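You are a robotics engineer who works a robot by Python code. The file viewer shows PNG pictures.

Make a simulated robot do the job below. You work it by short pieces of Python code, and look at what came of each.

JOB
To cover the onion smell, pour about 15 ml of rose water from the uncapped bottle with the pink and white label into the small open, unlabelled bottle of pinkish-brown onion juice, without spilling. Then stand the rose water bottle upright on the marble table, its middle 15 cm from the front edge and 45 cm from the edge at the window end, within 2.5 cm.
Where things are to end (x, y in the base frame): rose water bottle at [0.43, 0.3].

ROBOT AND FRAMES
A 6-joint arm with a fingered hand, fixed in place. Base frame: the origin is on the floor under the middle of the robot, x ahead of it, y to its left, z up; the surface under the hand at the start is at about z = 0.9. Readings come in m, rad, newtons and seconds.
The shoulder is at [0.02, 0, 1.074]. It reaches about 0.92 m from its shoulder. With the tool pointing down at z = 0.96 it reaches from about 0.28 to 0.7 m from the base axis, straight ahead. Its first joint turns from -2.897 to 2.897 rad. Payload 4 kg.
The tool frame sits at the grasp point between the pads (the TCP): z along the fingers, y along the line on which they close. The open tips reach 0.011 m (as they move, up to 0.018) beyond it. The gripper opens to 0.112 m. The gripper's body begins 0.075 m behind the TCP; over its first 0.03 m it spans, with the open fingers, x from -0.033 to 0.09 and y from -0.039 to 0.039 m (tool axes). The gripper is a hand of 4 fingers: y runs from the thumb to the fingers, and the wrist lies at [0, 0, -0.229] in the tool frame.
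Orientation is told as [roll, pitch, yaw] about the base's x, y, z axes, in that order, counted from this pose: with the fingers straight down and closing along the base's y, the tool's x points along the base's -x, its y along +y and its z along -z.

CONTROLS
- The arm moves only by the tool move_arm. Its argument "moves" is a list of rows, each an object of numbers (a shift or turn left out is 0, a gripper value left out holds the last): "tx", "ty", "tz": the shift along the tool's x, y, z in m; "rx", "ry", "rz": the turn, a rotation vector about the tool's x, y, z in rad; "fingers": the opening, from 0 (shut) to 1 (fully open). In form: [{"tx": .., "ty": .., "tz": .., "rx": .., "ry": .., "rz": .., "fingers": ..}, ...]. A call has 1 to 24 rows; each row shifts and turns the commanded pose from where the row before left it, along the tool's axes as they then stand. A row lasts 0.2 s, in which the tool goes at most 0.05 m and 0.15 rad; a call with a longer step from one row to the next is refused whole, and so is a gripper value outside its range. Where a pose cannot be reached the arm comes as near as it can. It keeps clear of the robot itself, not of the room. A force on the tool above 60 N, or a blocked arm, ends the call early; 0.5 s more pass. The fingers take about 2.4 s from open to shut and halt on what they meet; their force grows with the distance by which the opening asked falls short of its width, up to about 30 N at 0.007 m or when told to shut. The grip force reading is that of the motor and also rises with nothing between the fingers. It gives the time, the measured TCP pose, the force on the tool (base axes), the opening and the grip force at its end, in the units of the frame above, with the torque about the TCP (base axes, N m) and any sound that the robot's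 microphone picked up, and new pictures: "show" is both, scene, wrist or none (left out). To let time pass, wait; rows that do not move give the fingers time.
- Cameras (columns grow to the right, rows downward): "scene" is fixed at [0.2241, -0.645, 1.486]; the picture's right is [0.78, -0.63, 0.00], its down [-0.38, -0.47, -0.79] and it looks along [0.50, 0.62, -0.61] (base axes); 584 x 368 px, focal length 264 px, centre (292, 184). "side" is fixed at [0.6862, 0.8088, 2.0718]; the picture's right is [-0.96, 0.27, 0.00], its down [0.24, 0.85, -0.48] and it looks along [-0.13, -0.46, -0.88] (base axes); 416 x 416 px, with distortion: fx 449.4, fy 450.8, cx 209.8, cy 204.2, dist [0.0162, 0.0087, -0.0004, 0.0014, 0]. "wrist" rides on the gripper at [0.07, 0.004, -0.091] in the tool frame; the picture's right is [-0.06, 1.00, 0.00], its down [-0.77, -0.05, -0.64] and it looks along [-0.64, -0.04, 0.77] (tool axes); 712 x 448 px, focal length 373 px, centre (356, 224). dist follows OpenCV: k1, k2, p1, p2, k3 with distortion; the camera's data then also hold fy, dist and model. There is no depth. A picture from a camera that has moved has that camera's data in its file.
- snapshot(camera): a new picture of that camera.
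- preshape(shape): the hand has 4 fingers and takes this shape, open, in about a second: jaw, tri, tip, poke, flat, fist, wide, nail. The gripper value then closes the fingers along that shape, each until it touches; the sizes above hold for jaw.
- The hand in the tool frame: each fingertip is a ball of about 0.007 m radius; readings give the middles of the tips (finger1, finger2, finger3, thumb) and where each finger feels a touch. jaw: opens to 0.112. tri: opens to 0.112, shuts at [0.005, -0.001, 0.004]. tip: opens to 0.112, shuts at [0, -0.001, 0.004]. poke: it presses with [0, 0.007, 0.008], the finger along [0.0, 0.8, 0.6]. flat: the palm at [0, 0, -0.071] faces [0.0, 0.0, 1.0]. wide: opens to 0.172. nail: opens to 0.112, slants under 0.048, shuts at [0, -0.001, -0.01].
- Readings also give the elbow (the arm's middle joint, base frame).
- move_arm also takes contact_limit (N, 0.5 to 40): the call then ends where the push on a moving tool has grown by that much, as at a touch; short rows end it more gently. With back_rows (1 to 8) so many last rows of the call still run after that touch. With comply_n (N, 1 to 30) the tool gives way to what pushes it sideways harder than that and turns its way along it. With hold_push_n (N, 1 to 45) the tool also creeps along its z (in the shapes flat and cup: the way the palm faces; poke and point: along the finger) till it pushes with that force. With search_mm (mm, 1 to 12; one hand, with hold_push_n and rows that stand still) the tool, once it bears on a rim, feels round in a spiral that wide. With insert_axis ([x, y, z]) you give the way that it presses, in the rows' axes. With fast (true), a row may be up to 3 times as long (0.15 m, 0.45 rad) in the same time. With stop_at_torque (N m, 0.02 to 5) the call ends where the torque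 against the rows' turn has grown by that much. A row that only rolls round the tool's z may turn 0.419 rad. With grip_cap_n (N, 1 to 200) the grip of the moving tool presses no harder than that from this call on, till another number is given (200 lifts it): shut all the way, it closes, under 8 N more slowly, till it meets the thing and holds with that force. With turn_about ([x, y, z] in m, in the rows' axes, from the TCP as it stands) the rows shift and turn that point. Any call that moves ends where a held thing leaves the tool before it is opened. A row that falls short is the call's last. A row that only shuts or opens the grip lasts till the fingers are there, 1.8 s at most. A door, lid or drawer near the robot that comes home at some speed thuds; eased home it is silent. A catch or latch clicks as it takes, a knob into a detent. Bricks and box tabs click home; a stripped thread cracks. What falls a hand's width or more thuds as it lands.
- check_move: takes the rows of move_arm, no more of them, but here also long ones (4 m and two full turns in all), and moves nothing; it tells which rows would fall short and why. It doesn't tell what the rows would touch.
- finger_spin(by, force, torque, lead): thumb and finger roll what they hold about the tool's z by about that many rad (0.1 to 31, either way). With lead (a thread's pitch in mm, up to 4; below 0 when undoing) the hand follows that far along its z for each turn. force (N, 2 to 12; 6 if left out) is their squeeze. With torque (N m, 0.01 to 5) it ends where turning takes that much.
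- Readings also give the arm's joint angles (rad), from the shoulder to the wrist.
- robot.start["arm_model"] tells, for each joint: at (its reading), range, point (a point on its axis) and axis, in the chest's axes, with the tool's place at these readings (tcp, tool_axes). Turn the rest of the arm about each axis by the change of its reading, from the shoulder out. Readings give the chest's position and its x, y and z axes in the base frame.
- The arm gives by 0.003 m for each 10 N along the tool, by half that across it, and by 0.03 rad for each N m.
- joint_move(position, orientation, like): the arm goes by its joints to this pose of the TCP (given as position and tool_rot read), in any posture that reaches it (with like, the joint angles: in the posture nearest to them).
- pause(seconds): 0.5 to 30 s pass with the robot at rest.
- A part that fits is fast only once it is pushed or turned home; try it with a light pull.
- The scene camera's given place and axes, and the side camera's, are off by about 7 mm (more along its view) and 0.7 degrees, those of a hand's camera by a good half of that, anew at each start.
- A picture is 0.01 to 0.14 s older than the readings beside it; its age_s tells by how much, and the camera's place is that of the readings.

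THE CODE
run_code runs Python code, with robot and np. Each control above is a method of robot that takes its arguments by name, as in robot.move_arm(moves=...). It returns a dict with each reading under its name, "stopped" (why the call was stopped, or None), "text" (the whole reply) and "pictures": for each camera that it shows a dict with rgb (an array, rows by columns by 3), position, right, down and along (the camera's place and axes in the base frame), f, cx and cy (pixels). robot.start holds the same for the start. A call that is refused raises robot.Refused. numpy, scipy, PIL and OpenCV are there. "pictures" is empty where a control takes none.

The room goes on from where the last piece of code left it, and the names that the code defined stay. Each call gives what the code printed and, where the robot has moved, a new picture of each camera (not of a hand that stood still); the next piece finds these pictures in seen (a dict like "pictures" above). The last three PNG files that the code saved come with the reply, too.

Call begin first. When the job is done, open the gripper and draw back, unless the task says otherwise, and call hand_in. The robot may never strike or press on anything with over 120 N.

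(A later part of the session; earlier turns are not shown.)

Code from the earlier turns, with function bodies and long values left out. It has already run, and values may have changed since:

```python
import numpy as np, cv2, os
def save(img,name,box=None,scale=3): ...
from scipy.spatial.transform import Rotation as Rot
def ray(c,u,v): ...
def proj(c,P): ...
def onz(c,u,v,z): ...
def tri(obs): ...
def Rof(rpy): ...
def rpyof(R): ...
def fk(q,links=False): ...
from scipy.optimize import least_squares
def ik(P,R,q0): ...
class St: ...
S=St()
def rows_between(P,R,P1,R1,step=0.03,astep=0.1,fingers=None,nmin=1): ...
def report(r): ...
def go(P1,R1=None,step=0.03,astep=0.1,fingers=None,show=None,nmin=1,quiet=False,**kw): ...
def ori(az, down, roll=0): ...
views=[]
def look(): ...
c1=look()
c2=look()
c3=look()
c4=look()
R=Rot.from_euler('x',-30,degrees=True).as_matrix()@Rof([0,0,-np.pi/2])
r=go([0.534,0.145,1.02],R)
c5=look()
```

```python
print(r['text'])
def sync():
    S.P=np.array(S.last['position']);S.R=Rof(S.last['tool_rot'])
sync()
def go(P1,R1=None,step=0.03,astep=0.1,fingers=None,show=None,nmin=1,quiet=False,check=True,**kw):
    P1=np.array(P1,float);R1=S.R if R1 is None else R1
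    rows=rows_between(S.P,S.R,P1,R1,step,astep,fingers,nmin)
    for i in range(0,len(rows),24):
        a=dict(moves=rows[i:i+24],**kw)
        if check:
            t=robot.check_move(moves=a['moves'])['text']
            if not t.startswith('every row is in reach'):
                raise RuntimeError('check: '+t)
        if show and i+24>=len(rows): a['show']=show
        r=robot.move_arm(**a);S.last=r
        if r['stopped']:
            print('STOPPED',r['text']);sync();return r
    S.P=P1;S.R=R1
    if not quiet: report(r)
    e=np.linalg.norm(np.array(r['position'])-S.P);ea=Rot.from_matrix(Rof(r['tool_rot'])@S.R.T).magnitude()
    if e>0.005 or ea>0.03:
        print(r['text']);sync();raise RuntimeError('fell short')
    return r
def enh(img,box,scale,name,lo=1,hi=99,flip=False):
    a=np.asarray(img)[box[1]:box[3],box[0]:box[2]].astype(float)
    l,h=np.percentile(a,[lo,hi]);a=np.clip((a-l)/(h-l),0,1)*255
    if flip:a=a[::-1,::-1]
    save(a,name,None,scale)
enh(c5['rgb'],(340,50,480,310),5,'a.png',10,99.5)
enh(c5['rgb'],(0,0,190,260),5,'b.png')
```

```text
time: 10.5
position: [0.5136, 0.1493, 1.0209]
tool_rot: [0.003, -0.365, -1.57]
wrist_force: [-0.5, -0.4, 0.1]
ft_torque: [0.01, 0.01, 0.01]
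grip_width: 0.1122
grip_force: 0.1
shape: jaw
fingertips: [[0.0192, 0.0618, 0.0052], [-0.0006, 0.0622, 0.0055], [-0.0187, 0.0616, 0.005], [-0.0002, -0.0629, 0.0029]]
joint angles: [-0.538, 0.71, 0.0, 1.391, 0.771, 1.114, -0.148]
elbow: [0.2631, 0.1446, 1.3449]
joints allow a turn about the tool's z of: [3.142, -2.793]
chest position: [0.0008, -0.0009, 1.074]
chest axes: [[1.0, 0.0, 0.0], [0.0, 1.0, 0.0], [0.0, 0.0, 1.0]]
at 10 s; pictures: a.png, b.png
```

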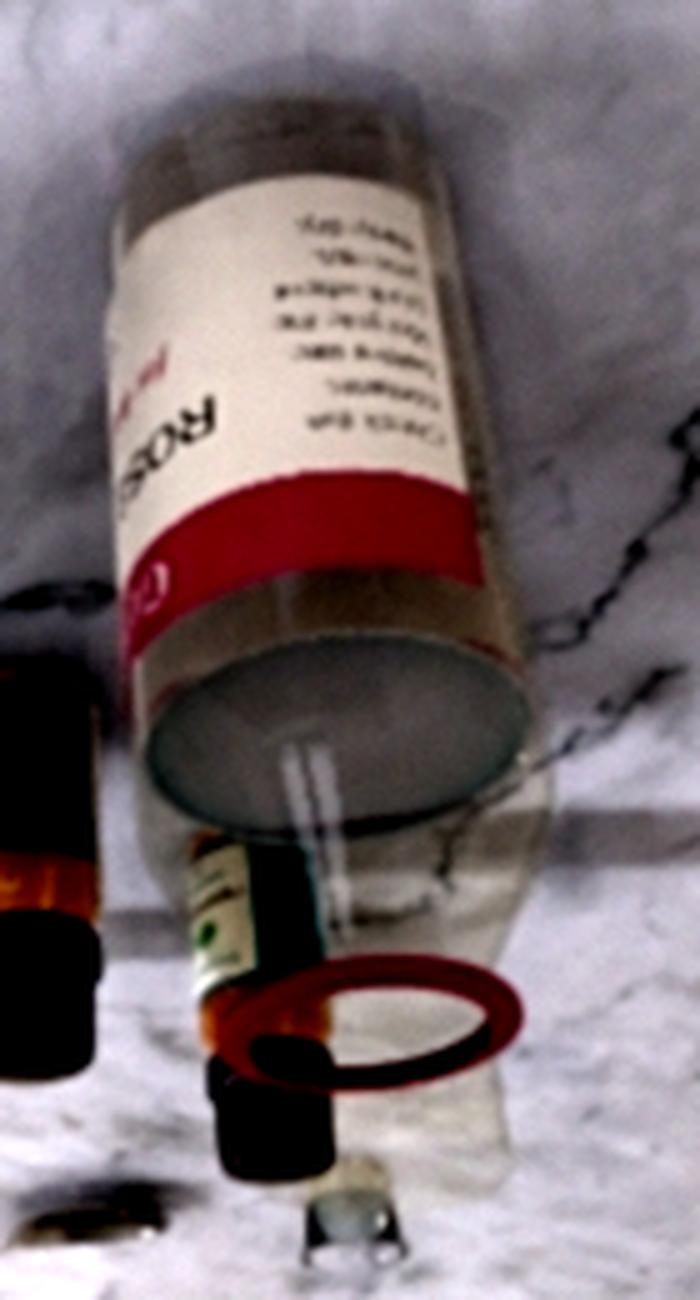

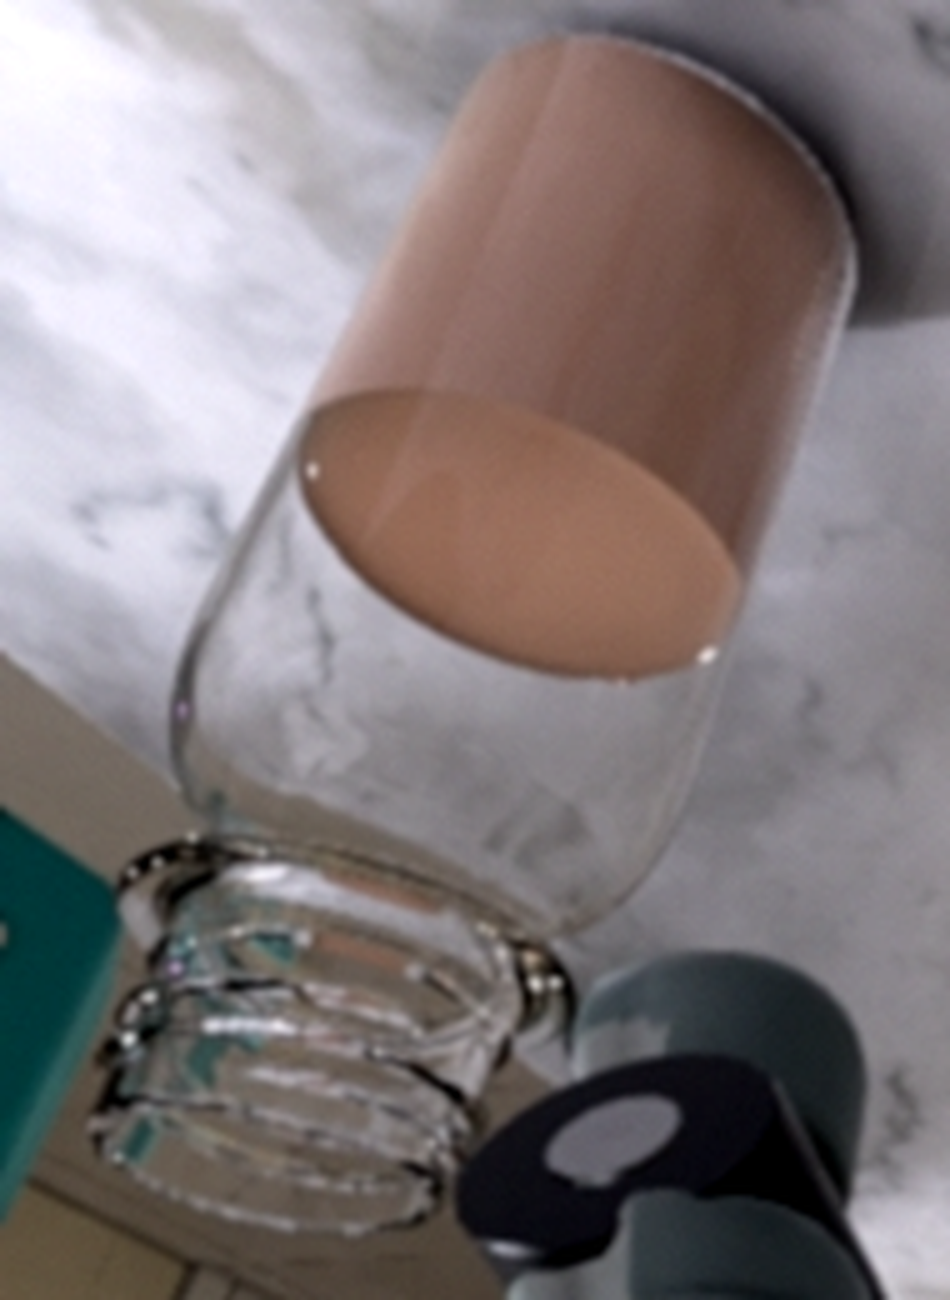

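```python
def look(n=1):
    cs=[robot.snapshot(camera='wrist')['pictures']['wrist'] for i in range(n)]
    c=cs[-1];c['rgbf']=np.mean([x['rgb'].astype(float) for x in cs],0);c['rgb']=np.round(c['rgbf']).astype(np.uint8)
    c['P']=np.array(S.last['position']);c['R']=Rof(S.last['tool_rot']);c['Pc']=S.P.copy();c['Rc']=S.R.copy();c['q']=S.last['joint angles'];views.append(c);return c
r=go([0.555,0.135,0.985],R);c6=look(6)
save(c6['rgb'],'a.png',None,2)
print(proj(c6,[0.534,0.076,1.02]))
```

```text
t 11.3 pos [0.5562 0.1352 0.9858] err mm [1.2 0.2 0.8] rot err [ 0.0036 -0.0035 -0.0002] F [0.0, -0.3, 0.0] w 0.1122 gf 0.1 stop None q [-0.562, 1.005, 0.0, 0.99, 1.3, 1.117, -0.642]
[[315.723  341.0887]]
at 11 s; pictures: scene, wrist, side, a.png
```

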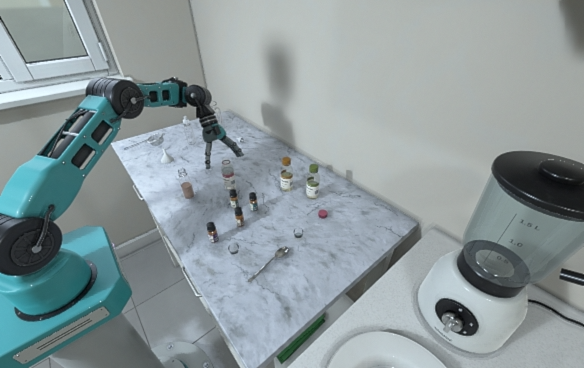

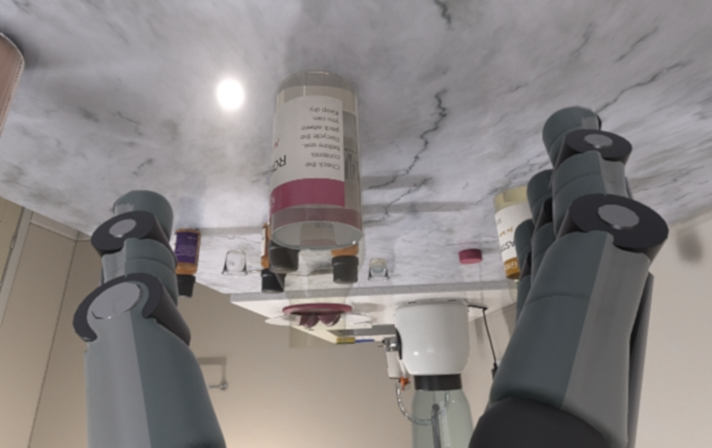

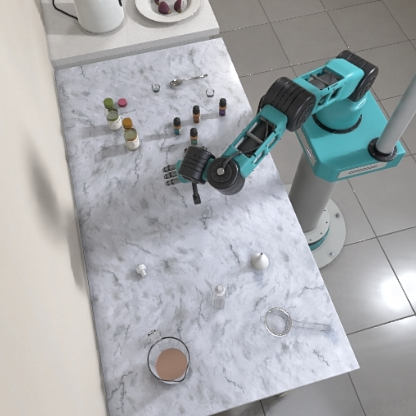

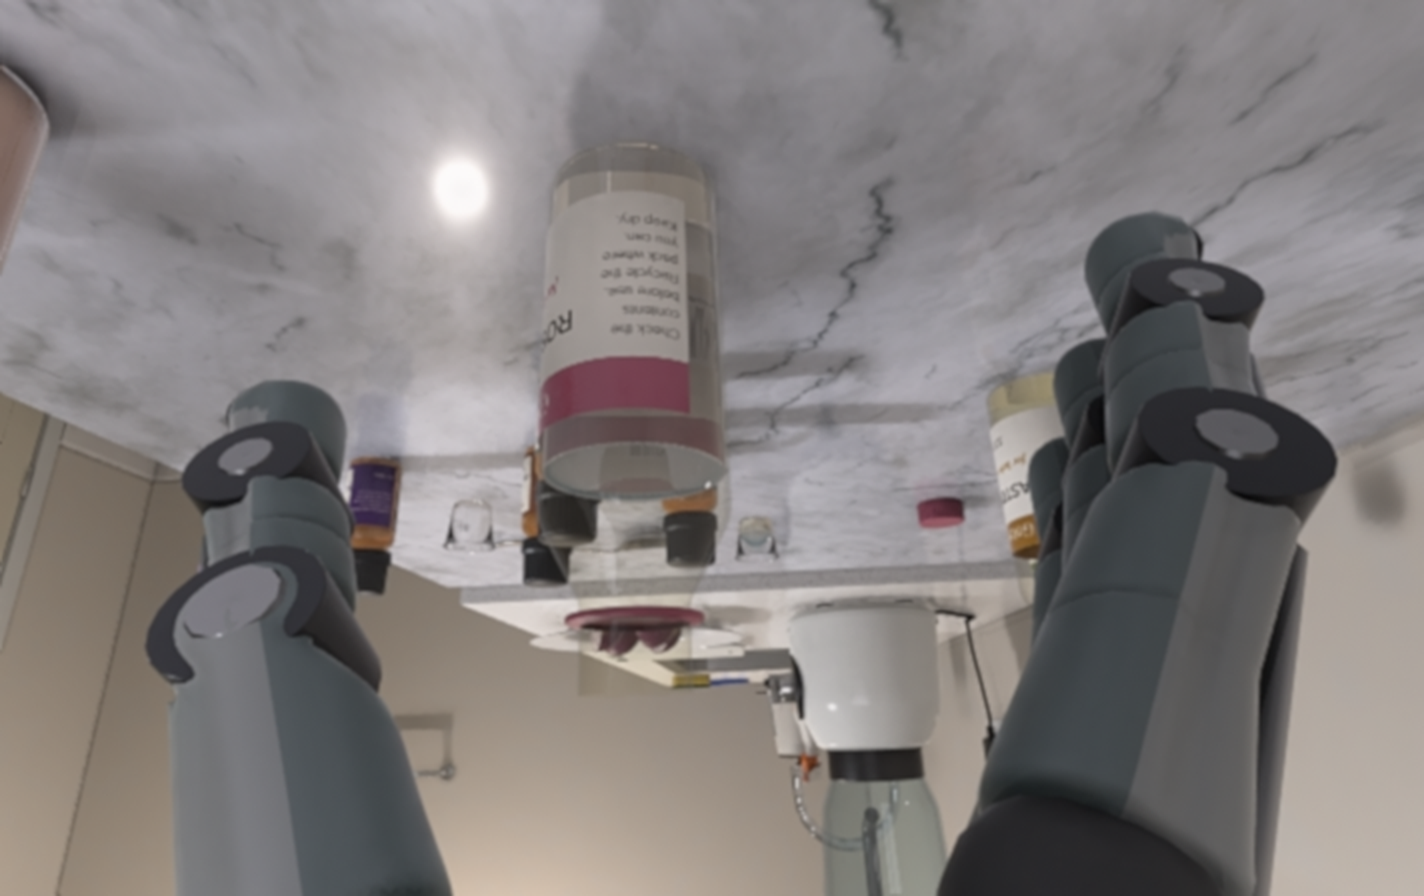

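```python
enh(c6['rgbf'],(250,200,390,370),8,'c.png',1,99)
R2=Rot.from_euler('z',-20,degrees=True).as_matrix()@Rot.from_euler('x',-25,degrees=True).as_matrix()@Rof([0,0,-np.pi/2])
r=go([0.53,0.21,1.02],R2)
r=go([0.44,0.20,0.995],R2);c7=look(6)
save(c7['rgb'],'a.png',None,2)
```

```text
Traceback (most recent call last):
  File "code9", line 4, in <module>
    r=go([0.53,0.21,1.02],R2)
  File "code7", line 14, in go
    raise RuntimeError('check: '+t)
RuntimeError: check: would fall short: row 1, 2, 3, 4 (row 1: joint 4 at its end (1 is at the shoulder); short by 0.012 m and 0.052 rad; another posture of the arm reaches the last pose)
fingertips at the last pose, as now bent (base frame): [[0.594, 0.203, 1.009], [0.588, 0.187, 1.017], [0.582, 0.171, 1.025], [0.47, 0.231, 1.018]]
at 11 s; pictures: scene, wrist, side, c.png
```

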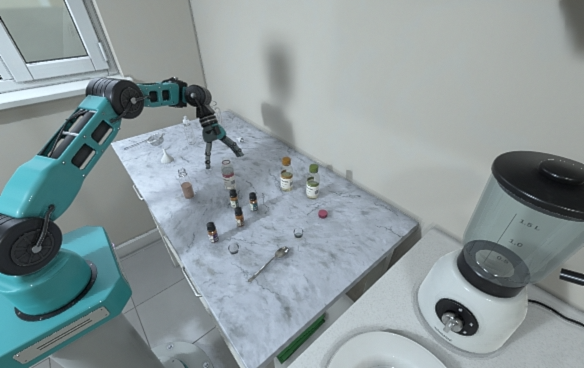

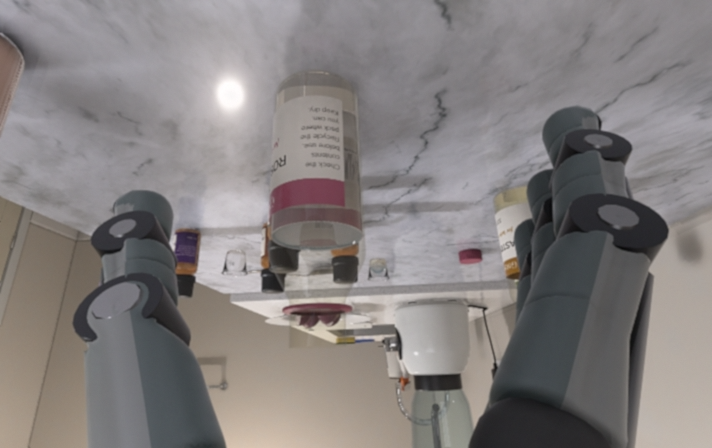

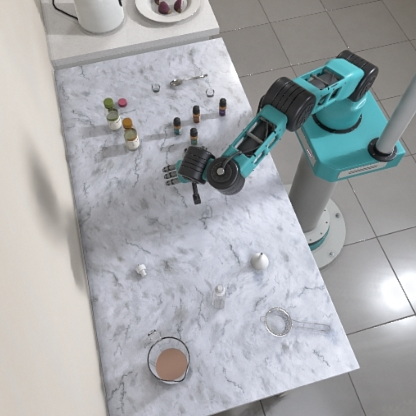

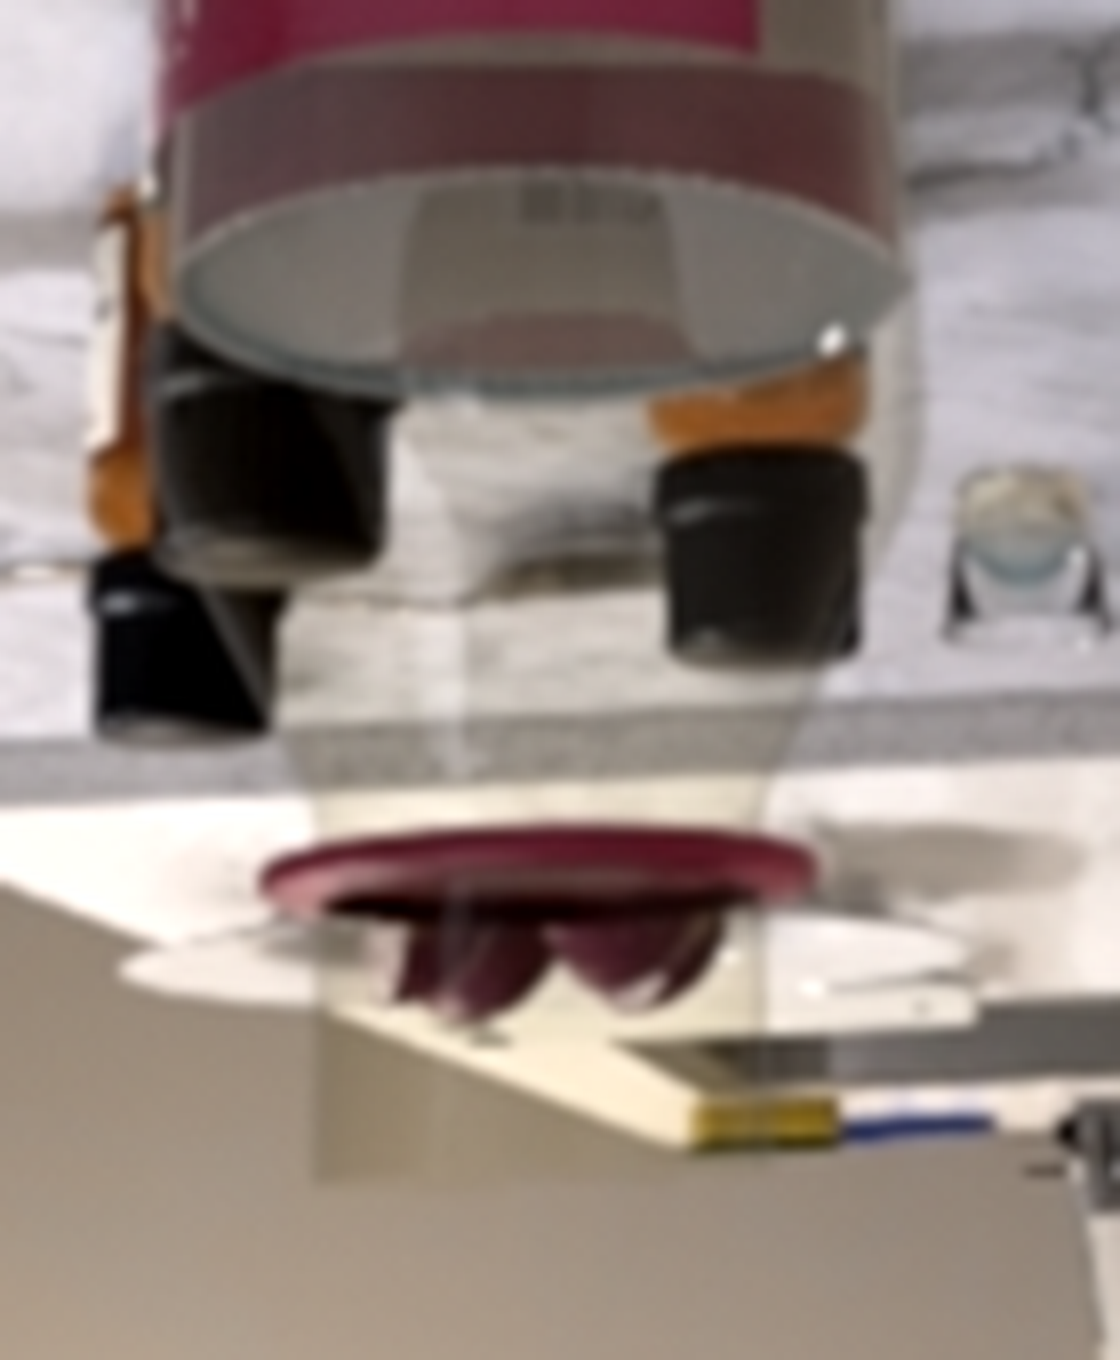

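```python
def qnow(): return np.array(S.last['joint angles'])
def run_path(poses,show=None,fingers=None,check=True,quiet=False,**kw):
    rows=[];P,R=S.P,S.R
    for P1,R1 in poses:
        rows+=rows_between(P,R,P1,R1,0.045,0.14,fingers);P,R=P1,R1
    for i in range(0,len(rows),24):
        a=dict(moves=rows[i:i+24],**kw)
        if check:
            t=robot.check_move(moves=a['moves'])['text']
            if not t.startswith('every row is in reach'):
                if i: sync()
                raise RuntimeError('check: '+t)
        if show and i+24>=len(rows): a['show']=show
        r=robot.move_arm(**a);S.last=r
        if r['stopped']:
            print('STOPPED',r['text']);sync();return r
    S.P,S.R=P,R
    if not quiet: report(r)
    e=np.linalg.norm(np.array(r['position'])-S.P);ea=Rot.from_matrix(Rof(r['tool_rot'])@S.R.T).magnitude()
    if e>0.005 or ea>0.03:
        print(r['text']);sync();raise RuntimeError('fell short')
    return r
def jpath(P1,R1,n=None,q1=None):
    q0,e0=ik(S.P,S.R,qnow());q1,e=ik(np.array(P1),R1,q0 if q1 is None else q1)
    assert e<1e-3,(q1,e)
    n=n or max(3,int(np.ceil(np.abs(q1-q0).max()/0.09)))
    ps=[fk(q0+(q1-q0)*(i+1)/n) for i in range(n)];ps[-1]=(np.array(P1,float),R1)
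    return ps,q1
R2=Rot.from_euler('z',-15,degrees=True).as_matrix()@Rot.from_euler('x',-20,degrees=True).as_matrix()@Rof([0,0,-np.pi/2])
ps,q1=jpath([0.53,0.20,1.0],R2);print(q1);print(np.array([p for p,_ in ps]))
run_path(ps)
ps,q1=jpath([0.43,0.19,0.99],R2);print(q1);print(np.array([p for p,_ in ps]))
run_path(ps);c7=look(6)
save(c7['rgb'],'a.png',None,2)
```

```text
Traceback (most recent call last):
  File "code10", line 31, in <module>
    ps,q1=jpath([0.53,0.20,1.0],R2);print(q1);print(np.array([p for p,_ in ps]))
          ~~~~~^^^^^^^^^^^^^^^^^^^^
  File "code10", line 26, in jpath
    assert e<1e-3,(q1,e)
           ^^^^^^
AssertionError: (array([-0.6002,  0.9594,  0.    ,  0.961 ,  1.1905,  1.3294, -0.2902]), np.float64(0.002552418823081902))
at 11 s; pictures: none, as the robot has not moved
```

```python
R2=Rot.from_euler('x',-15,degrees=True).as_matrix()@Rof([0,0,-np.pi/2])
ps,q1=jpath([0.52,0.19,1.0],R2);print(q1);print(np.array([p for p,_ in ps]))
run_path(ps);c7=look(3)
ps,q1=jpath([0.41,0.185,0.995],R2);print(q1);print(np.array([p for p,_ in ps]))
run_path(ps);c8=look(6)
save(c8['rgb'],'a.png',None,2)
```

```text
[-0.5328  0.7348  0.      1.3713  0.5309  1.1149  0.0629]
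[[0.5567 0.1396 0.9871]
 [0.5571 0.1447 0.9889]
 [0.5561 0.1503 0.9905]
 [0.5537 0.1563 0.9921]
 [0.5498 0.1627 0.9936]
 [0.5445 0.1693 0.995 ]
 [0.5378 0.1761 0.9966]
 [0.5296 0.183  0.9982]
 [0.52   0.19   1.    ]]
t 13.6 pos [0.5209 0.191  1.0021] err mm [0.9 1.  2.1] rot err [0.0018 0.     0.0028] F [-1.1, -0.4, -0.2] w 0.1122 gf 0.0 stop None q [-0.532, 0.735, 0.0, 1.365, 0.534, 1.119, 0.054]
[-0.6185  0.5052  0.      1.8366  0.3569  0.9229  0.3459]
[[0.5038 0.1905 1.    ]
 [0.4867 0.1905 0.9997]
 [0.4687 0.19   0.999 ]
 [0.4499 0.189  0.9979]
 [0.4304 0.1873 0.9966]
 [0.41   0.185  0.995 ]]
t 15.2 pos [0.4099 0.1855 0.9952] err mm [-0.1  0.5  0.2] rot err [-0.0002 -0.0019  0.0023] F [0.9, 0.0, 0.1] w 0.1122 gf 0.0 stop None q [-0.62, 0.504, 0.0, 1.84, 0.358, 0.918, 0.346]
at 15 s; pictures: scene, wrist, side, a.png
```

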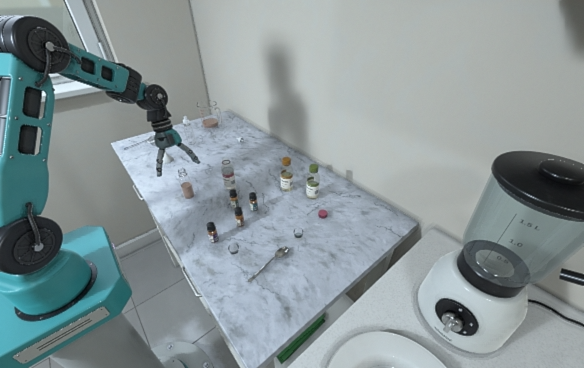

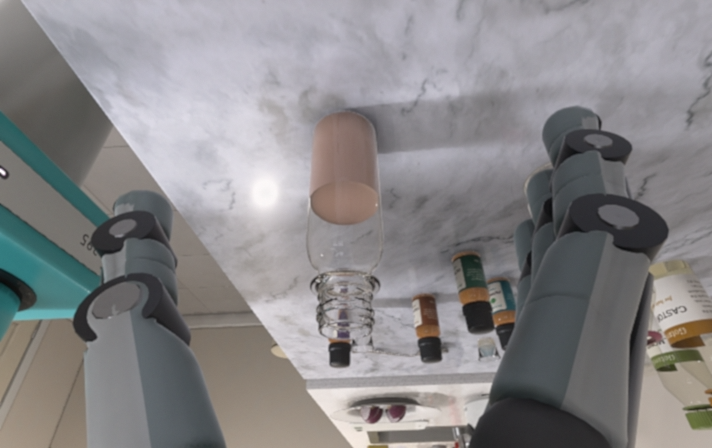

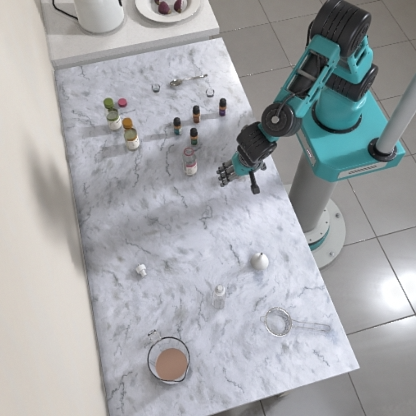

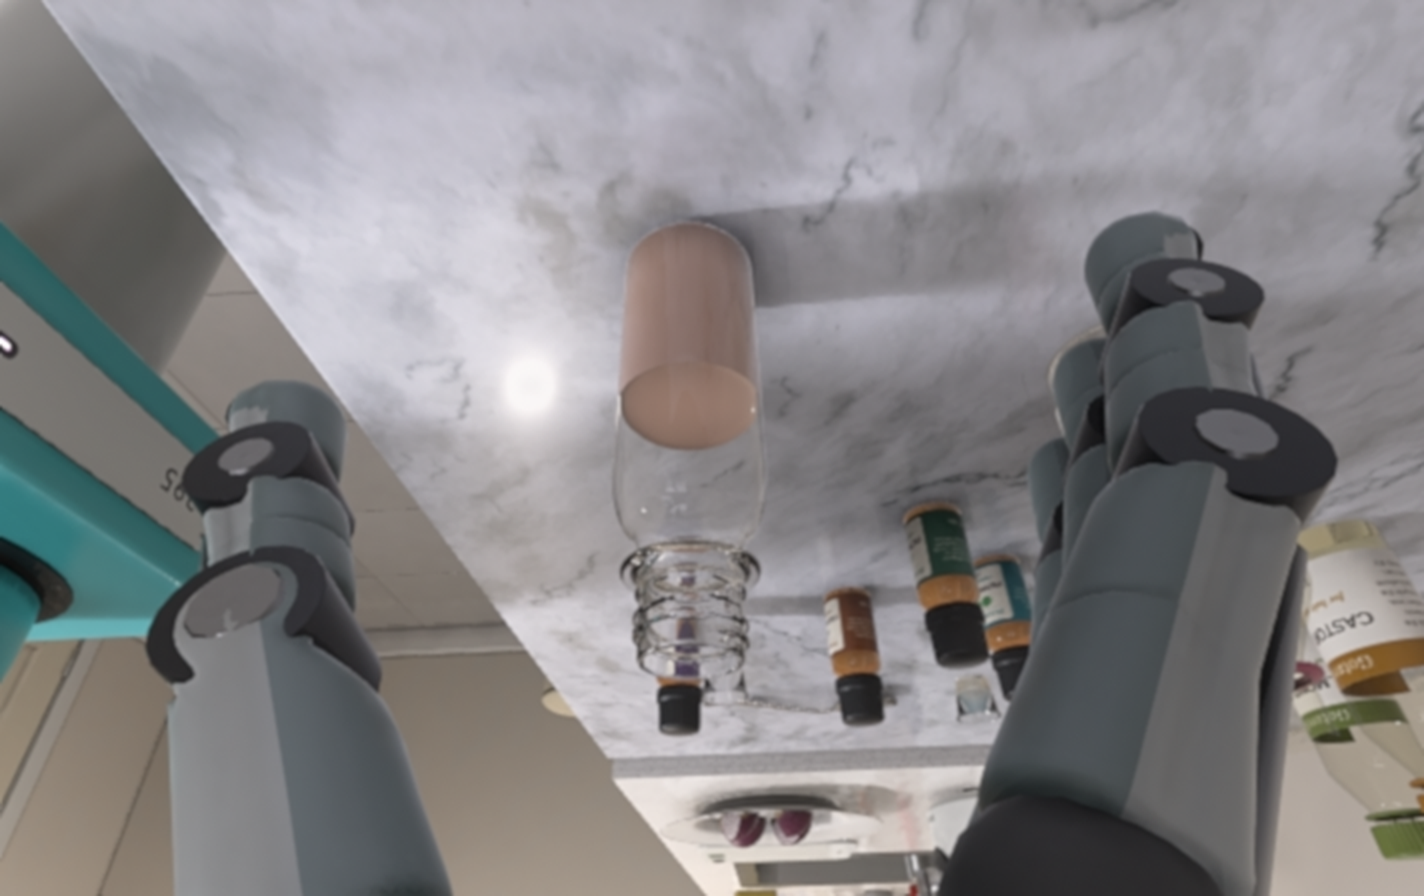

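```python
go([0.41,0.19,1.08],R2)
ps,q1=jpath([0.43,0.15,1.07],ori(45,90));print(q1);print(np.array([p for p,_ in ps]))
run_path(ps);c9=look(3)
ps,q1=jpath([0.43,0.12,1.055],ori(0,70));print(q1);print(np.array([p for p,_ in ps]))
run_path(ps);c10=look(3)
ps,q1=jpath([0.52,0.08,1.08],ori(0,50));print(q1);print(np.array([p for p,_ in ps]))
run_path(ps);c11=look(3)
save(c9['rgb'],'a.png',None,2);save(c10['rgb'],'b.png',None,2);save(c11['rgb'],'c.png',None,2)
```

```text
t 16.3 pos [0.4113 0.1907 1.0821] err mm [1.3 0.7 2.1] rot err [ 0.0018 -0.001   0.0021] F [-0.7, -0.3, 0.1] w 0.1122 gf 0.0 stop None q [-0.653, 0.414, 0.0, 1.676, 0.534, 1.155, 0.169]
[-0.3508  0.3327  0.      1.8042 -0.      1.0047  1.1362]
[[0.4137 0.1854 1.0784]
 [0.4169 0.1809 1.0768]
 [0.4198 0.1767 1.0754]
 [0.4223 0.1726 1.0741]
 [0.4244 0.1688 1.0729]
 [0.4262 0.1651 1.0719]
 [0.4276 0.1617 1.0711]
 [0.4287 0.1584 1.0705]
 [0.4295 0.1554 1.0701]
 [0.4299 0.1526 1.0699]
 [0.43   0.15   1.07  ]]
t 18.9 pos [0.4302 0.1507 1.0718] err mm [0.2 0.7 1.8] rot err [ 0.     -0.0014  0.0072] F [-0.3, -0.5, -0.2] w 0.1122 gf 0.0 stop None q [-0.351, 0.332, 0.0, 1.799, 0.002, 1.009, 1.131]
[-0.3786  0.1852  0.      2.141   0.1434  0.485   1.8613]
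[[0.4304 0.148  1.067 ]
 [0.4308 0.1456 1.0644]
 [0.4311 0.1429 1.062 ]
 [0.4313 0.1398 1.06  ]
 [0.4313 0.1364 1.0583]
 [0.4312 0.1327 1.057 ]
 [0.431  0.1287 1.056 ]
 [0.4306 0.1245 1.0553]
 [0.43   0.12   1.055 ]]
t 21.3 pos [0.4299 0.1209 1.0561] err mm [-0.1  0.9  1.1] rot err [-0.     -0.0049 -0.0004] F [-0.3, -0.6, -0.2] w 0.1122 gf 0.1 stop None q [-0.377, 0.183, 0.0, 2.14, 0.143, 0.485, 1.859]
[-0.2584  0.2299  0.      2.1365  0.1656  0.0923  1.7551]
[[0.4493 0.1137 1.058 ]
 [0.4681 0.1065 1.0621]
 [0.4862 0.0985 1.0671]
 [0.5035 0.0896 1.0731]
 [0.52   0.08   1.08  ]]
t 22.8 pos [0.5208 0.0793 1.081 ] err mm [ 0.8 -0.7  1. ] rot err [-0.0023 -0.0009 -0.0035] F [-0.3, 0.0, 0.5] w 0.1122 gf 0.1 stop None q [-0.258, 0.232, 0.0, 2.131, 0.168, 0.096, 1.756]
at 23 s; pictures: scene, wrist, side, a.png, b.png, c.png
```

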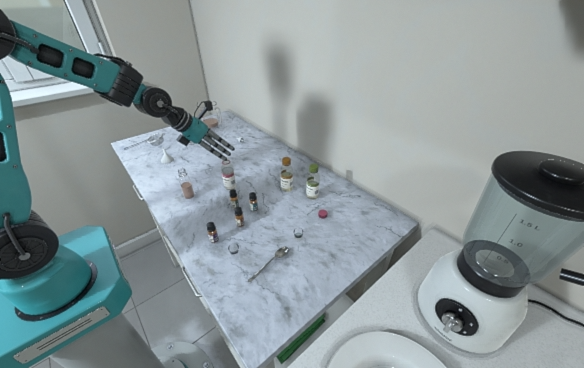

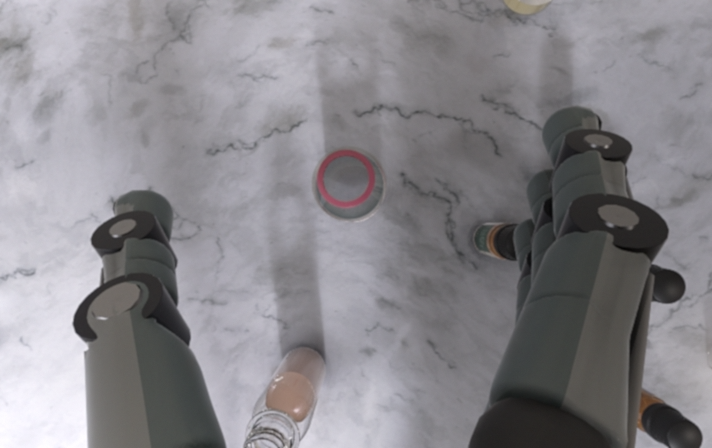

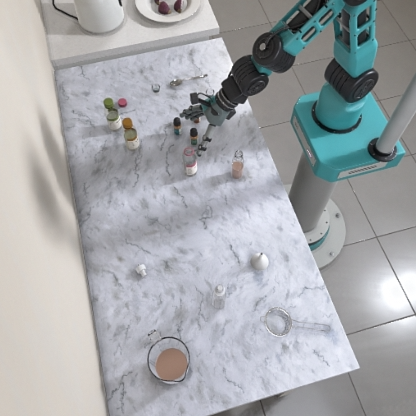

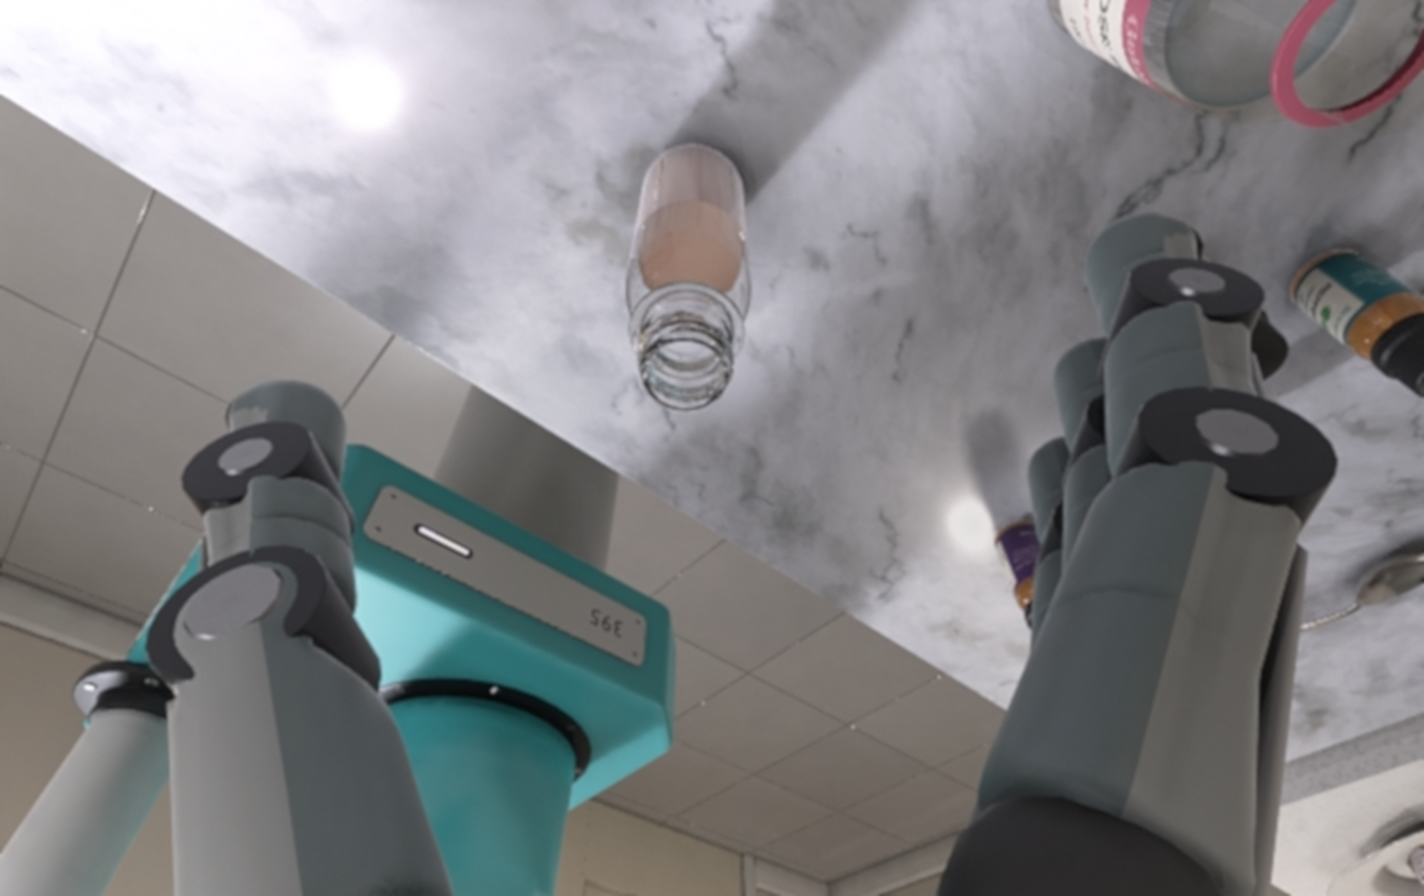

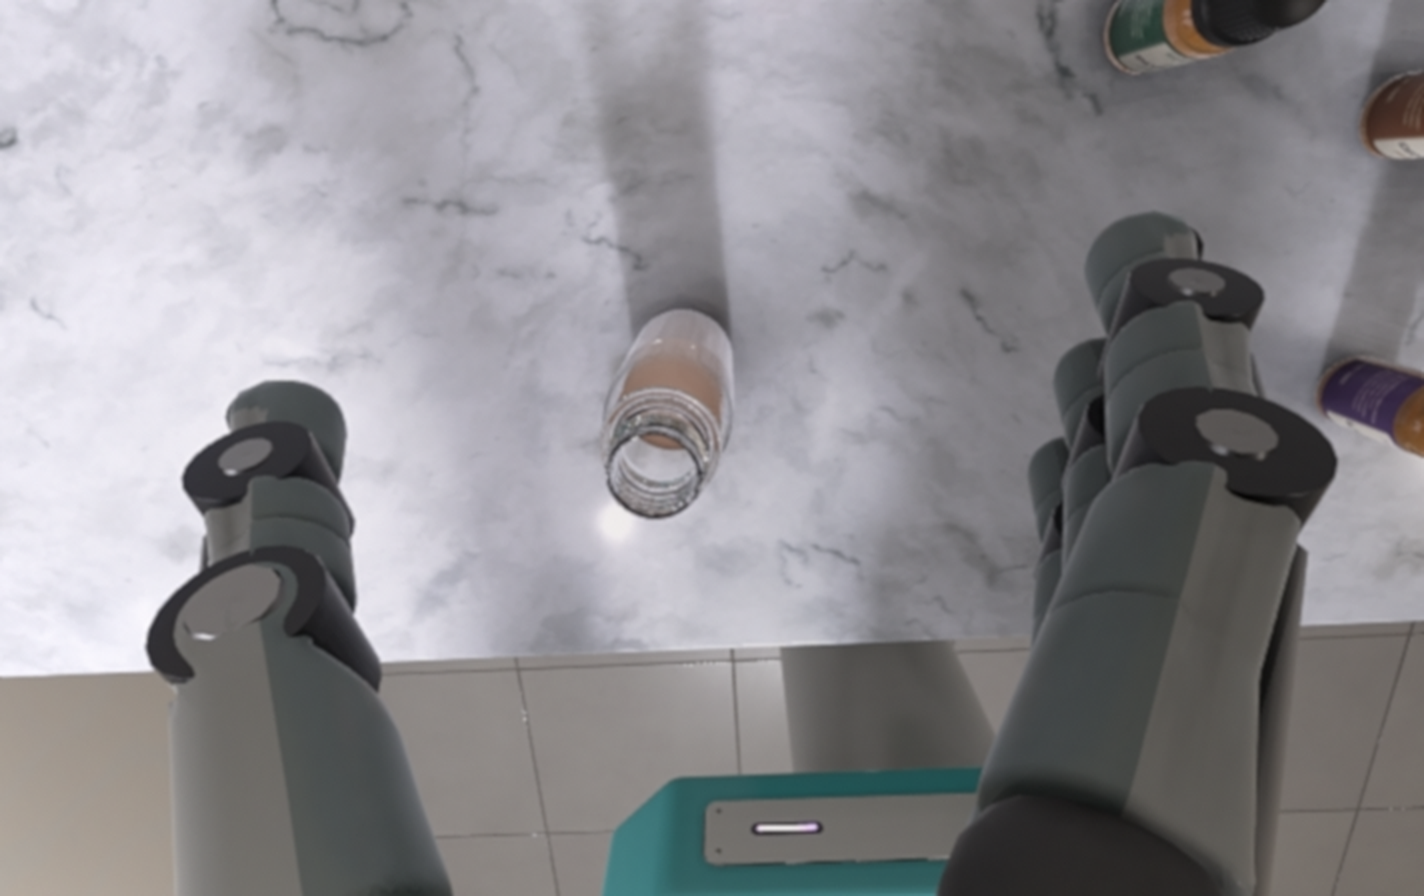

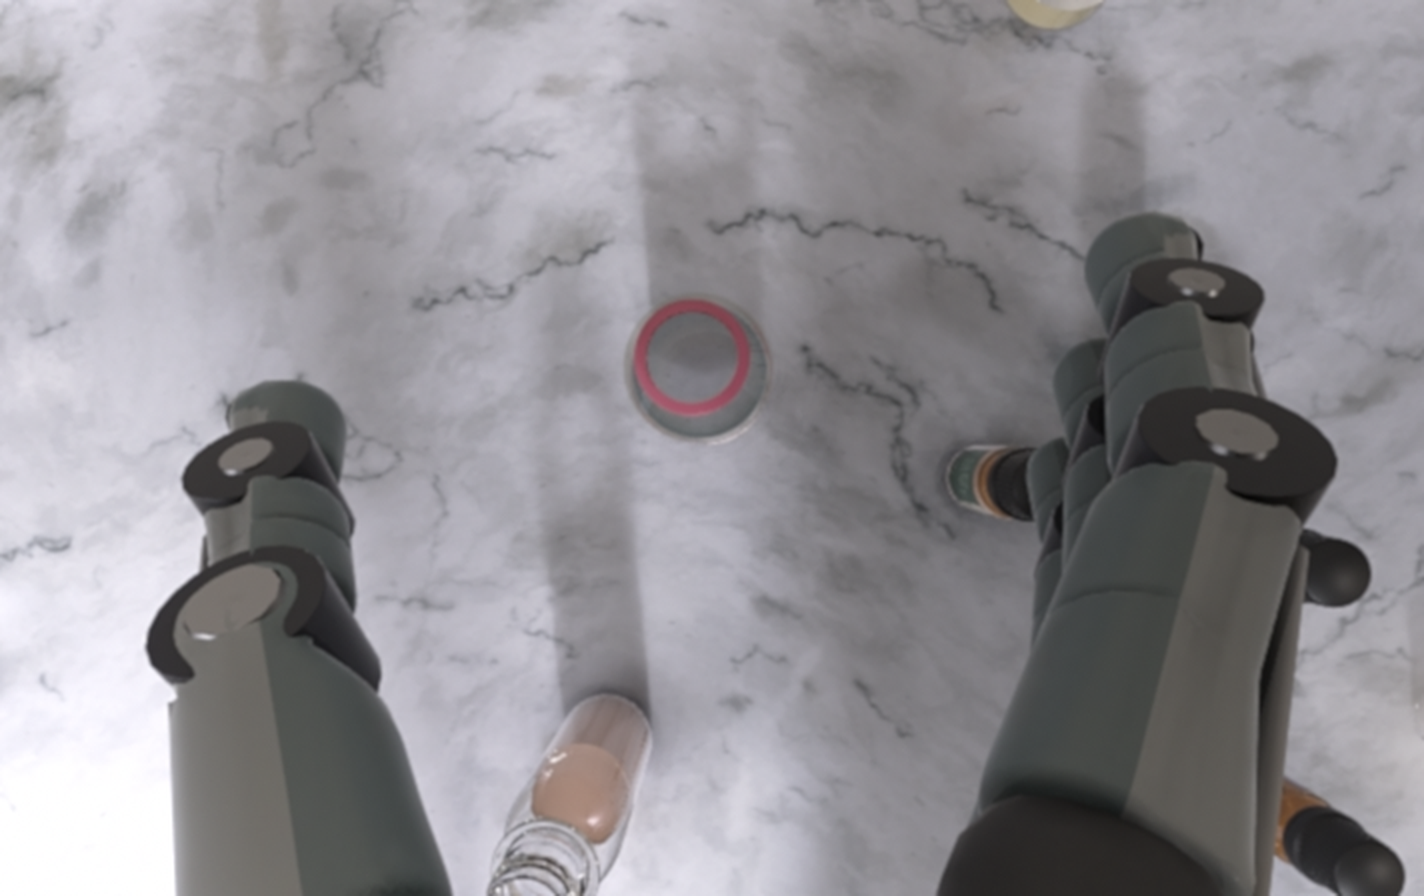

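```python
import pickle,time
# hand mask
hm=np.ones((448,712),np.uint8)
cv2.fillPoly(hm,[np.array([(105,185),(180,185),(200,340),(235,448),(78,448),(68,300),(85,230)]),np.array([(535,100),(605,100),(640,140),(675,230),(660,300),(645,448),(462,448),(508,310),(508,220),(522,165)])],0)
def camtool(c):
    Rc=np.stack([c['right'],c['down'],c['along']],1)
    return c['R'].T@Rc, c['R'].T@(c['position']-c['P'])
for c in views: 
    a,b=camtool(c);print(b,a[:,2],a[:,0])
X0,X1,Y0,Y1,RES=0.28,0.85,-0.25,0.45,0.0007
gx,gy=np.meshgrid(np.arange(X0,X1,RES),np.arange(Y0,Y1,RES))
G=np.stack([gx.ravel(),gy.ravel(),np.full(gx.size,0.9)],1)
def ortho(c,mask=None,maxd=0.5):
    uv=proj(c,G).astype(np.float32);d=(G-c['position'])@c['along'];dist=np.linalg.norm(G-c['position'],axis=1)
    ok=(d>0.02)&(dist<maxd)&((c['position'][2]-0.9)/dist>0.4)
    uv[~ok]=-10
    mx,my=uv[:,0].reshape(gx.shape),uv[:,1].reshape(gx.shape)
    g=cv2.cvtColor(c['rgb'],cv2.COLOR_RGB2GRAY)
    o=cv2.remap(g,mx,my,cv2.INTER_CUBIC);m=cv2.remap(hm if mask is None else mask,mx,my,cv2.INTER_NEAREST)
    of=o.astype(np.float32);mf=m.astype(np.float32)
    bl=cv2.GaussianBlur(of*mf,(0,0),12)/(cv2.GaussianBlur(mf,(0,0),12)+1e-3)
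    o=np.clip(128+(of/(bl+1)-1)*600*mf,0,255).astype(np.uint8)
    return o,cv2.erode(m,np.ones((15,15),np.uint8))
sift=cv2.SIFT_create(contrastThreshold=0.02)
feats=[]
for c in views:
    o,m=ortho(c,maxd=0.7);k,d=sift.detectAndCompute(o,m);feats.append((np.array([x.pt for x in k]),d,o,m));print(len(k),end=' ')
matches=[]
bf=cv2.BFMatcher()
def match(i,j):
    ki,di,oi,mi=feats[i];kj,dj,oj,mj=feats[j]
    mm=[a for a,b in bf.knnMatch(di,dj,k=2) if a.distance<0.8*b.distance]
    if len(mm)<8: return None
    A=ki[[m.queryIdx for m in mm]];B=kj[[m.trainIdx for m in mm]]
    ok=np.linalg.norm(A-B,axis=1)<0.03/RES;A,B=A[ok],B[ok]
    if len(A)<8: return None
    H,inl=cv2.findHomography(A,B,cv2.RANSAC,2.0)
    if H is None or inl.sum()<8: return None
    A,B=A[inl[:,0]>0],B[inl[:,0]>0]
    if len(A)>40:
        ii=np.random.choice(len(A),40,replace=False);A,B=A[ii],B[ii]
    w=lambda A:np.c_[X0+A[:,0]*RES,Y0+A[:,1]*RES,np.full(len(A),0.9)]
    return (i,j,proj(views[i],w(A)),proj(views[j],w(B)))
for i in range(len(views)):
    for j in range(i+1,len(views)):
        m=match(i,j)
        if m: matches.append(m)
print([(m[0],m[1],len(m[2])) for m in matches])
```

```text
[ 0.0708  0.0044 -0.0897] [-0.6413 -0.0404  0.7662] [-0.0626  0.998   0.0002]
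[ 0.0689  0.0037 -0.0894] [-0.6405 -0.0408  0.7669] [-0.0635  0.998  -0.0001]
[ 0.0715  0.0035 -0.0921] [-0.6411 -0.0409  0.7663] [-0.0634  0.9981  0.0004]
[ 0.0712  0.0043 -0.0906] [-0.6406 -0.0437  0.7665] [-0.0644  0.9979  0.003 ]
[ 0.069   0.0033 -0.0912] [-0.6396 -0.0407  0.7677] [-0.0636  0.998  -0.0001]
[ 0.0695  0.0035 -0.0912] [-0.641  -0.0427  0.7665] [-0.0642  0.998   0.0019]
[ 0.07    0.004  -0.0899] [-0.6403 -0.0418  0.767 ] [-0.064   0.9979  0.001 ]
[ 0.0698  0.0045 -0.0898] [-0.6414 -0.0393  0.7662] [-0.061   0.9981  0.0001]
[ 0.071   0.0044 -0.0909] [-0.6408 -0.0403  0.7667] [-0.0635  0.998  -0.0006]
[ 0.0699  0.0061 -0.0911] [-0.64   -0.042   0.7672] [-0.0666  0.9978 -0.0011]
[ 0.0715  0.005  -0.091 ] [-0.6427 -0.0414  0.7651] [-0.062   0.998   0.0019]
[ 0.0709  0.005  -0.0918] [-0.642  -0.0426  0.7655] [-0.0643  0.998   0.0016]
2757 3683 3389 3348 2957 1879 1002 1720 1376 1524 1872 3141 [(0, 1, 40), (0, 2, 40), (0, 3, 40), (0, 4, 40), (0, 5, 40), (0, 6, 40), (0, 7, 40), (0, 8, 40), (0, 9, 40), (0, 10, 40), (0, 11, 40), (1, 2, 40), (1, 3, 40), (1, 4, 40), (1, 5, 40), (1, 6, 40), (1, 7, 40), (1, 8, 40), (1, 9, 40), (1, 10, 40), (1, 11, 40), (2, 3, 40), (2, 4, 40), (2, 5, 40), (2, 6, 40), (2, 7, 40), (2, 8, 40), (2, 9, 40), (2, 10, 40), (2, 11, 40), (3, 4, 40), (3, 5, 40), (3, 6, 40), (3, 7, 40), (3, 8, 40), (3, 9, 40), (3, 10, 40), (3, 11, 40), (4, 5, 40), (4, 6, 40), (4, 7, 40), (4, 8, 40), (4, 9, 40), (4, 10, 40), (4, 11, 40), (5, 6, 40), (5, 7, 40), (5, 8, 40), (5, 9, 40), (5, 10, 40), (5, 11, 40), (6, 7, 40), (6, 8, 28), (6, 9, 40), (6, 10, 40), (6, 11, 40), (7, 8, 40), (7, 9, 40), (7, 10, 40), (7, 11, 40), (8, 9, 40), (8, 10, 40), (8, 11, 40), (9, 10, 40), (9, 11, 40), (10, 11, 40)]
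at 23 s; pictures: none, as the robot has not moved
```

```python
def Rcam(c):
    M=np.stack([c['right'],c['down'],c['along']],1);u,_,vt=np.linalg.svd(M);return u@vt
def adj(c,he,dv=np.zeros(6),f=None):
    R=Rcam(c);p=c['position']+R@he[:3]+dv[:3];R=Rot.from_rotvec(dv[3:]).as_matrix()@R@Rot.from_rotvec(he[3:]).as_matrix()
    d=dict(c);d.update(position=p,right=R[:,0],down=R[:,1],along=R[:,2])
    if f: d['f']=f
    return d
def back(c,uv,z):
    d=c['along']+((uv[:,:1]-c['cx'])*c['right']+(uv[:,1:]-c['cy'])*c['down'])/c['f']
    return c['position']+d*((z-c['position'][2])/d[:,2:])
NV=len(views)
def resid(x,sp=0.0005,sr=0.0015):
    he=x[:6];z=x[6];dv=x[7:].reshape(NV,6)
    cs=[adj(views[i],he,dv[i]) for i in range(NV)]
    out=[]
    for i,j,a,b in matches:
        Pm=(back(cs[i],a,z)+back(cs[j],b,z))/2
        out+= [(proj(cs[i],Pm)-a).ravel()/0.5,(proj(cs[j],Pm)-b).ravel()/0.5]
    out+=[dv[:,:3].ravel()/sp,dv[:,3:].ravel()/sr,he[:3]/0.004,he[3:]/0.007]
    return np.concatenate(out)
x0=np.zeros(7+6*NV);x0[6]=0.9
t0=time.time();sol=least_squares(resid,x0,loss='soft_l1',x_scale=0.001,max_nfev=15);print(time.time()-t0)
he=sol.x[:6];ZT=sol.x[6];dv=sol.x[7:].reshape(NV,6)
cov=np.linalg.inv(sol.jac.T@sol.jac)
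print('he',he*1000,'z',ZT,'sd',np.sqrt(np.diag(cov))[:7]*1000,'rms px',np.sqrt(np.mean(sol.fun**2))*0.5);print(dv*1000)
cv_=[adj(views[i],he,dv[i]) for i in range(NV)]
for c in cv_:
    print(c['R'].T@(c['position']-c['P'])*1000, c['Rc'].T@(c['position']-c['Pc'])*1000,c['R'].T@c['along'],c['Rc'].T@c['along'])
```

```text
11.861144542694092
he [ 3.6437 -0.0827  1.8956 -3.2129 -0.7616  5.2683] z 0.9008877205538102 sd [0.3562 0.4815 0.7562 0.5661 1.0429 1.1975 0.7818] rms px 0.2158426648616059
[[-0.2399  0.2863  0.1629 -1.2186 -0.2326 -1.096 ]
 [-0.6516  0.3186  0.0692 -0.5972 -0.619   0.9309]
 [ 0.0678 -0.2954 -1.0289 -0.0365 -1.4797  0.2597]
 [ 0.0848 -1.0658 -0.2593  1.6094 -1.3659  0.5924]
 [ 0.7472 -0.2024  0.1519 -0.344  -0.4433  0.6577]
 [ 0.6705  0.3602 -0.0732  0.3289 -0.8563 -0.5548]
 [ 0.2322  0.3608  1.1415 -0.2004  1.0647  0.8172]
 [-0.66    0.0299  0.655  -0.4534 -1.2279 -0.8391]
 [-0.3729 -1.3149  0.1284  0.5284  0.2282  0.748 ]
 [-0.2818  0.5874 -0.5759  0.5046  1.6182 -0.0918]
 [ 0.2931 -1.1771  0.204   0.1629 -1.0645 -1.6912]
 [ 0.1294  0.3943 -0.7039  0.3834 -3.3509 -0.1324]]
[ 69.6638   8.2691 -88.3519] [ 69.6638   8.2691 -88.3519] [-0.6439 -0.043   0.7639] [-0.6439 -0.043   0.7639]
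[ 68.1778   7.5532 -87.9665] [ 69.2624   8.7775 -89.0589] [-0.6434 -0.0415  0.7644] [-0.6433 -0.0435  0.7644]
[ 70.0345   6.7871 -89.5183] [ 70.6486   6.2674 -87.9649] [-0.6447 -0.0418  0.7633] [-0.6431 -0.0416  0.7646]
[ 69.0363   7.1274 -88.8679] [ 69.0691   7.2379 -89.0077] [-0.643  -0.0426  0.7647] [-0.6421 -0.0474  0.7652]
[ 67.4349   7.5619 -89.8665] [ 68.8131   6.8161 -88.861 ] [-0.6423 -0.0409  0.7654] [-0.6438 -0.0379  0.7643]
[ 68.4916   7.6815 -89.7577] [  56.7316  -13.0643 -102.4031] [-0.643  -0.0437  0.7646] [-0.5142 -0.0407  0.8567]
[ 68.3231   7.8245 -89.5951] [ 67.7588   8.8949 -90.6555] [-0.6429 -0.0424  0.7648] [-0.6401 -0.0414  0.7672]
[ 68.247    7.3595 -88.8854] [ 68.5289   8.0111 -91.3005] [-0.6441 -0.0402  0.7639] [-0.6428 -0.0379  0.7651]
[ 68.2885   7.6355 -89.1565] [ 68.7504   7.1972 -89.4839] [-0.6429 -0.0408  0.7649] [-0.6431 -0.0378  0.7649]
[ 68.7388   9.0558 -89.0451] [ 69.3489   8.119  -90.9228] [-0.643  -0.0441  0.7646] [-0.6425 -0.0387  0.7653]
[ 70.4322   9.7246 -89.5454] [ 70.268    8.8389 -90.9611] [-0.6442 -0.043   0.7636] [-0.6404 -0.0432  0.7668]
[ 69.165    8.1461 -89.6584] [ 70.3332   8.5695 -90.0023] [-0.6418 -0.0439  0.7656] [-0.6411 -0.0416  0.7663]
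at 23 s; pictures: none, as the robot has not moved
```

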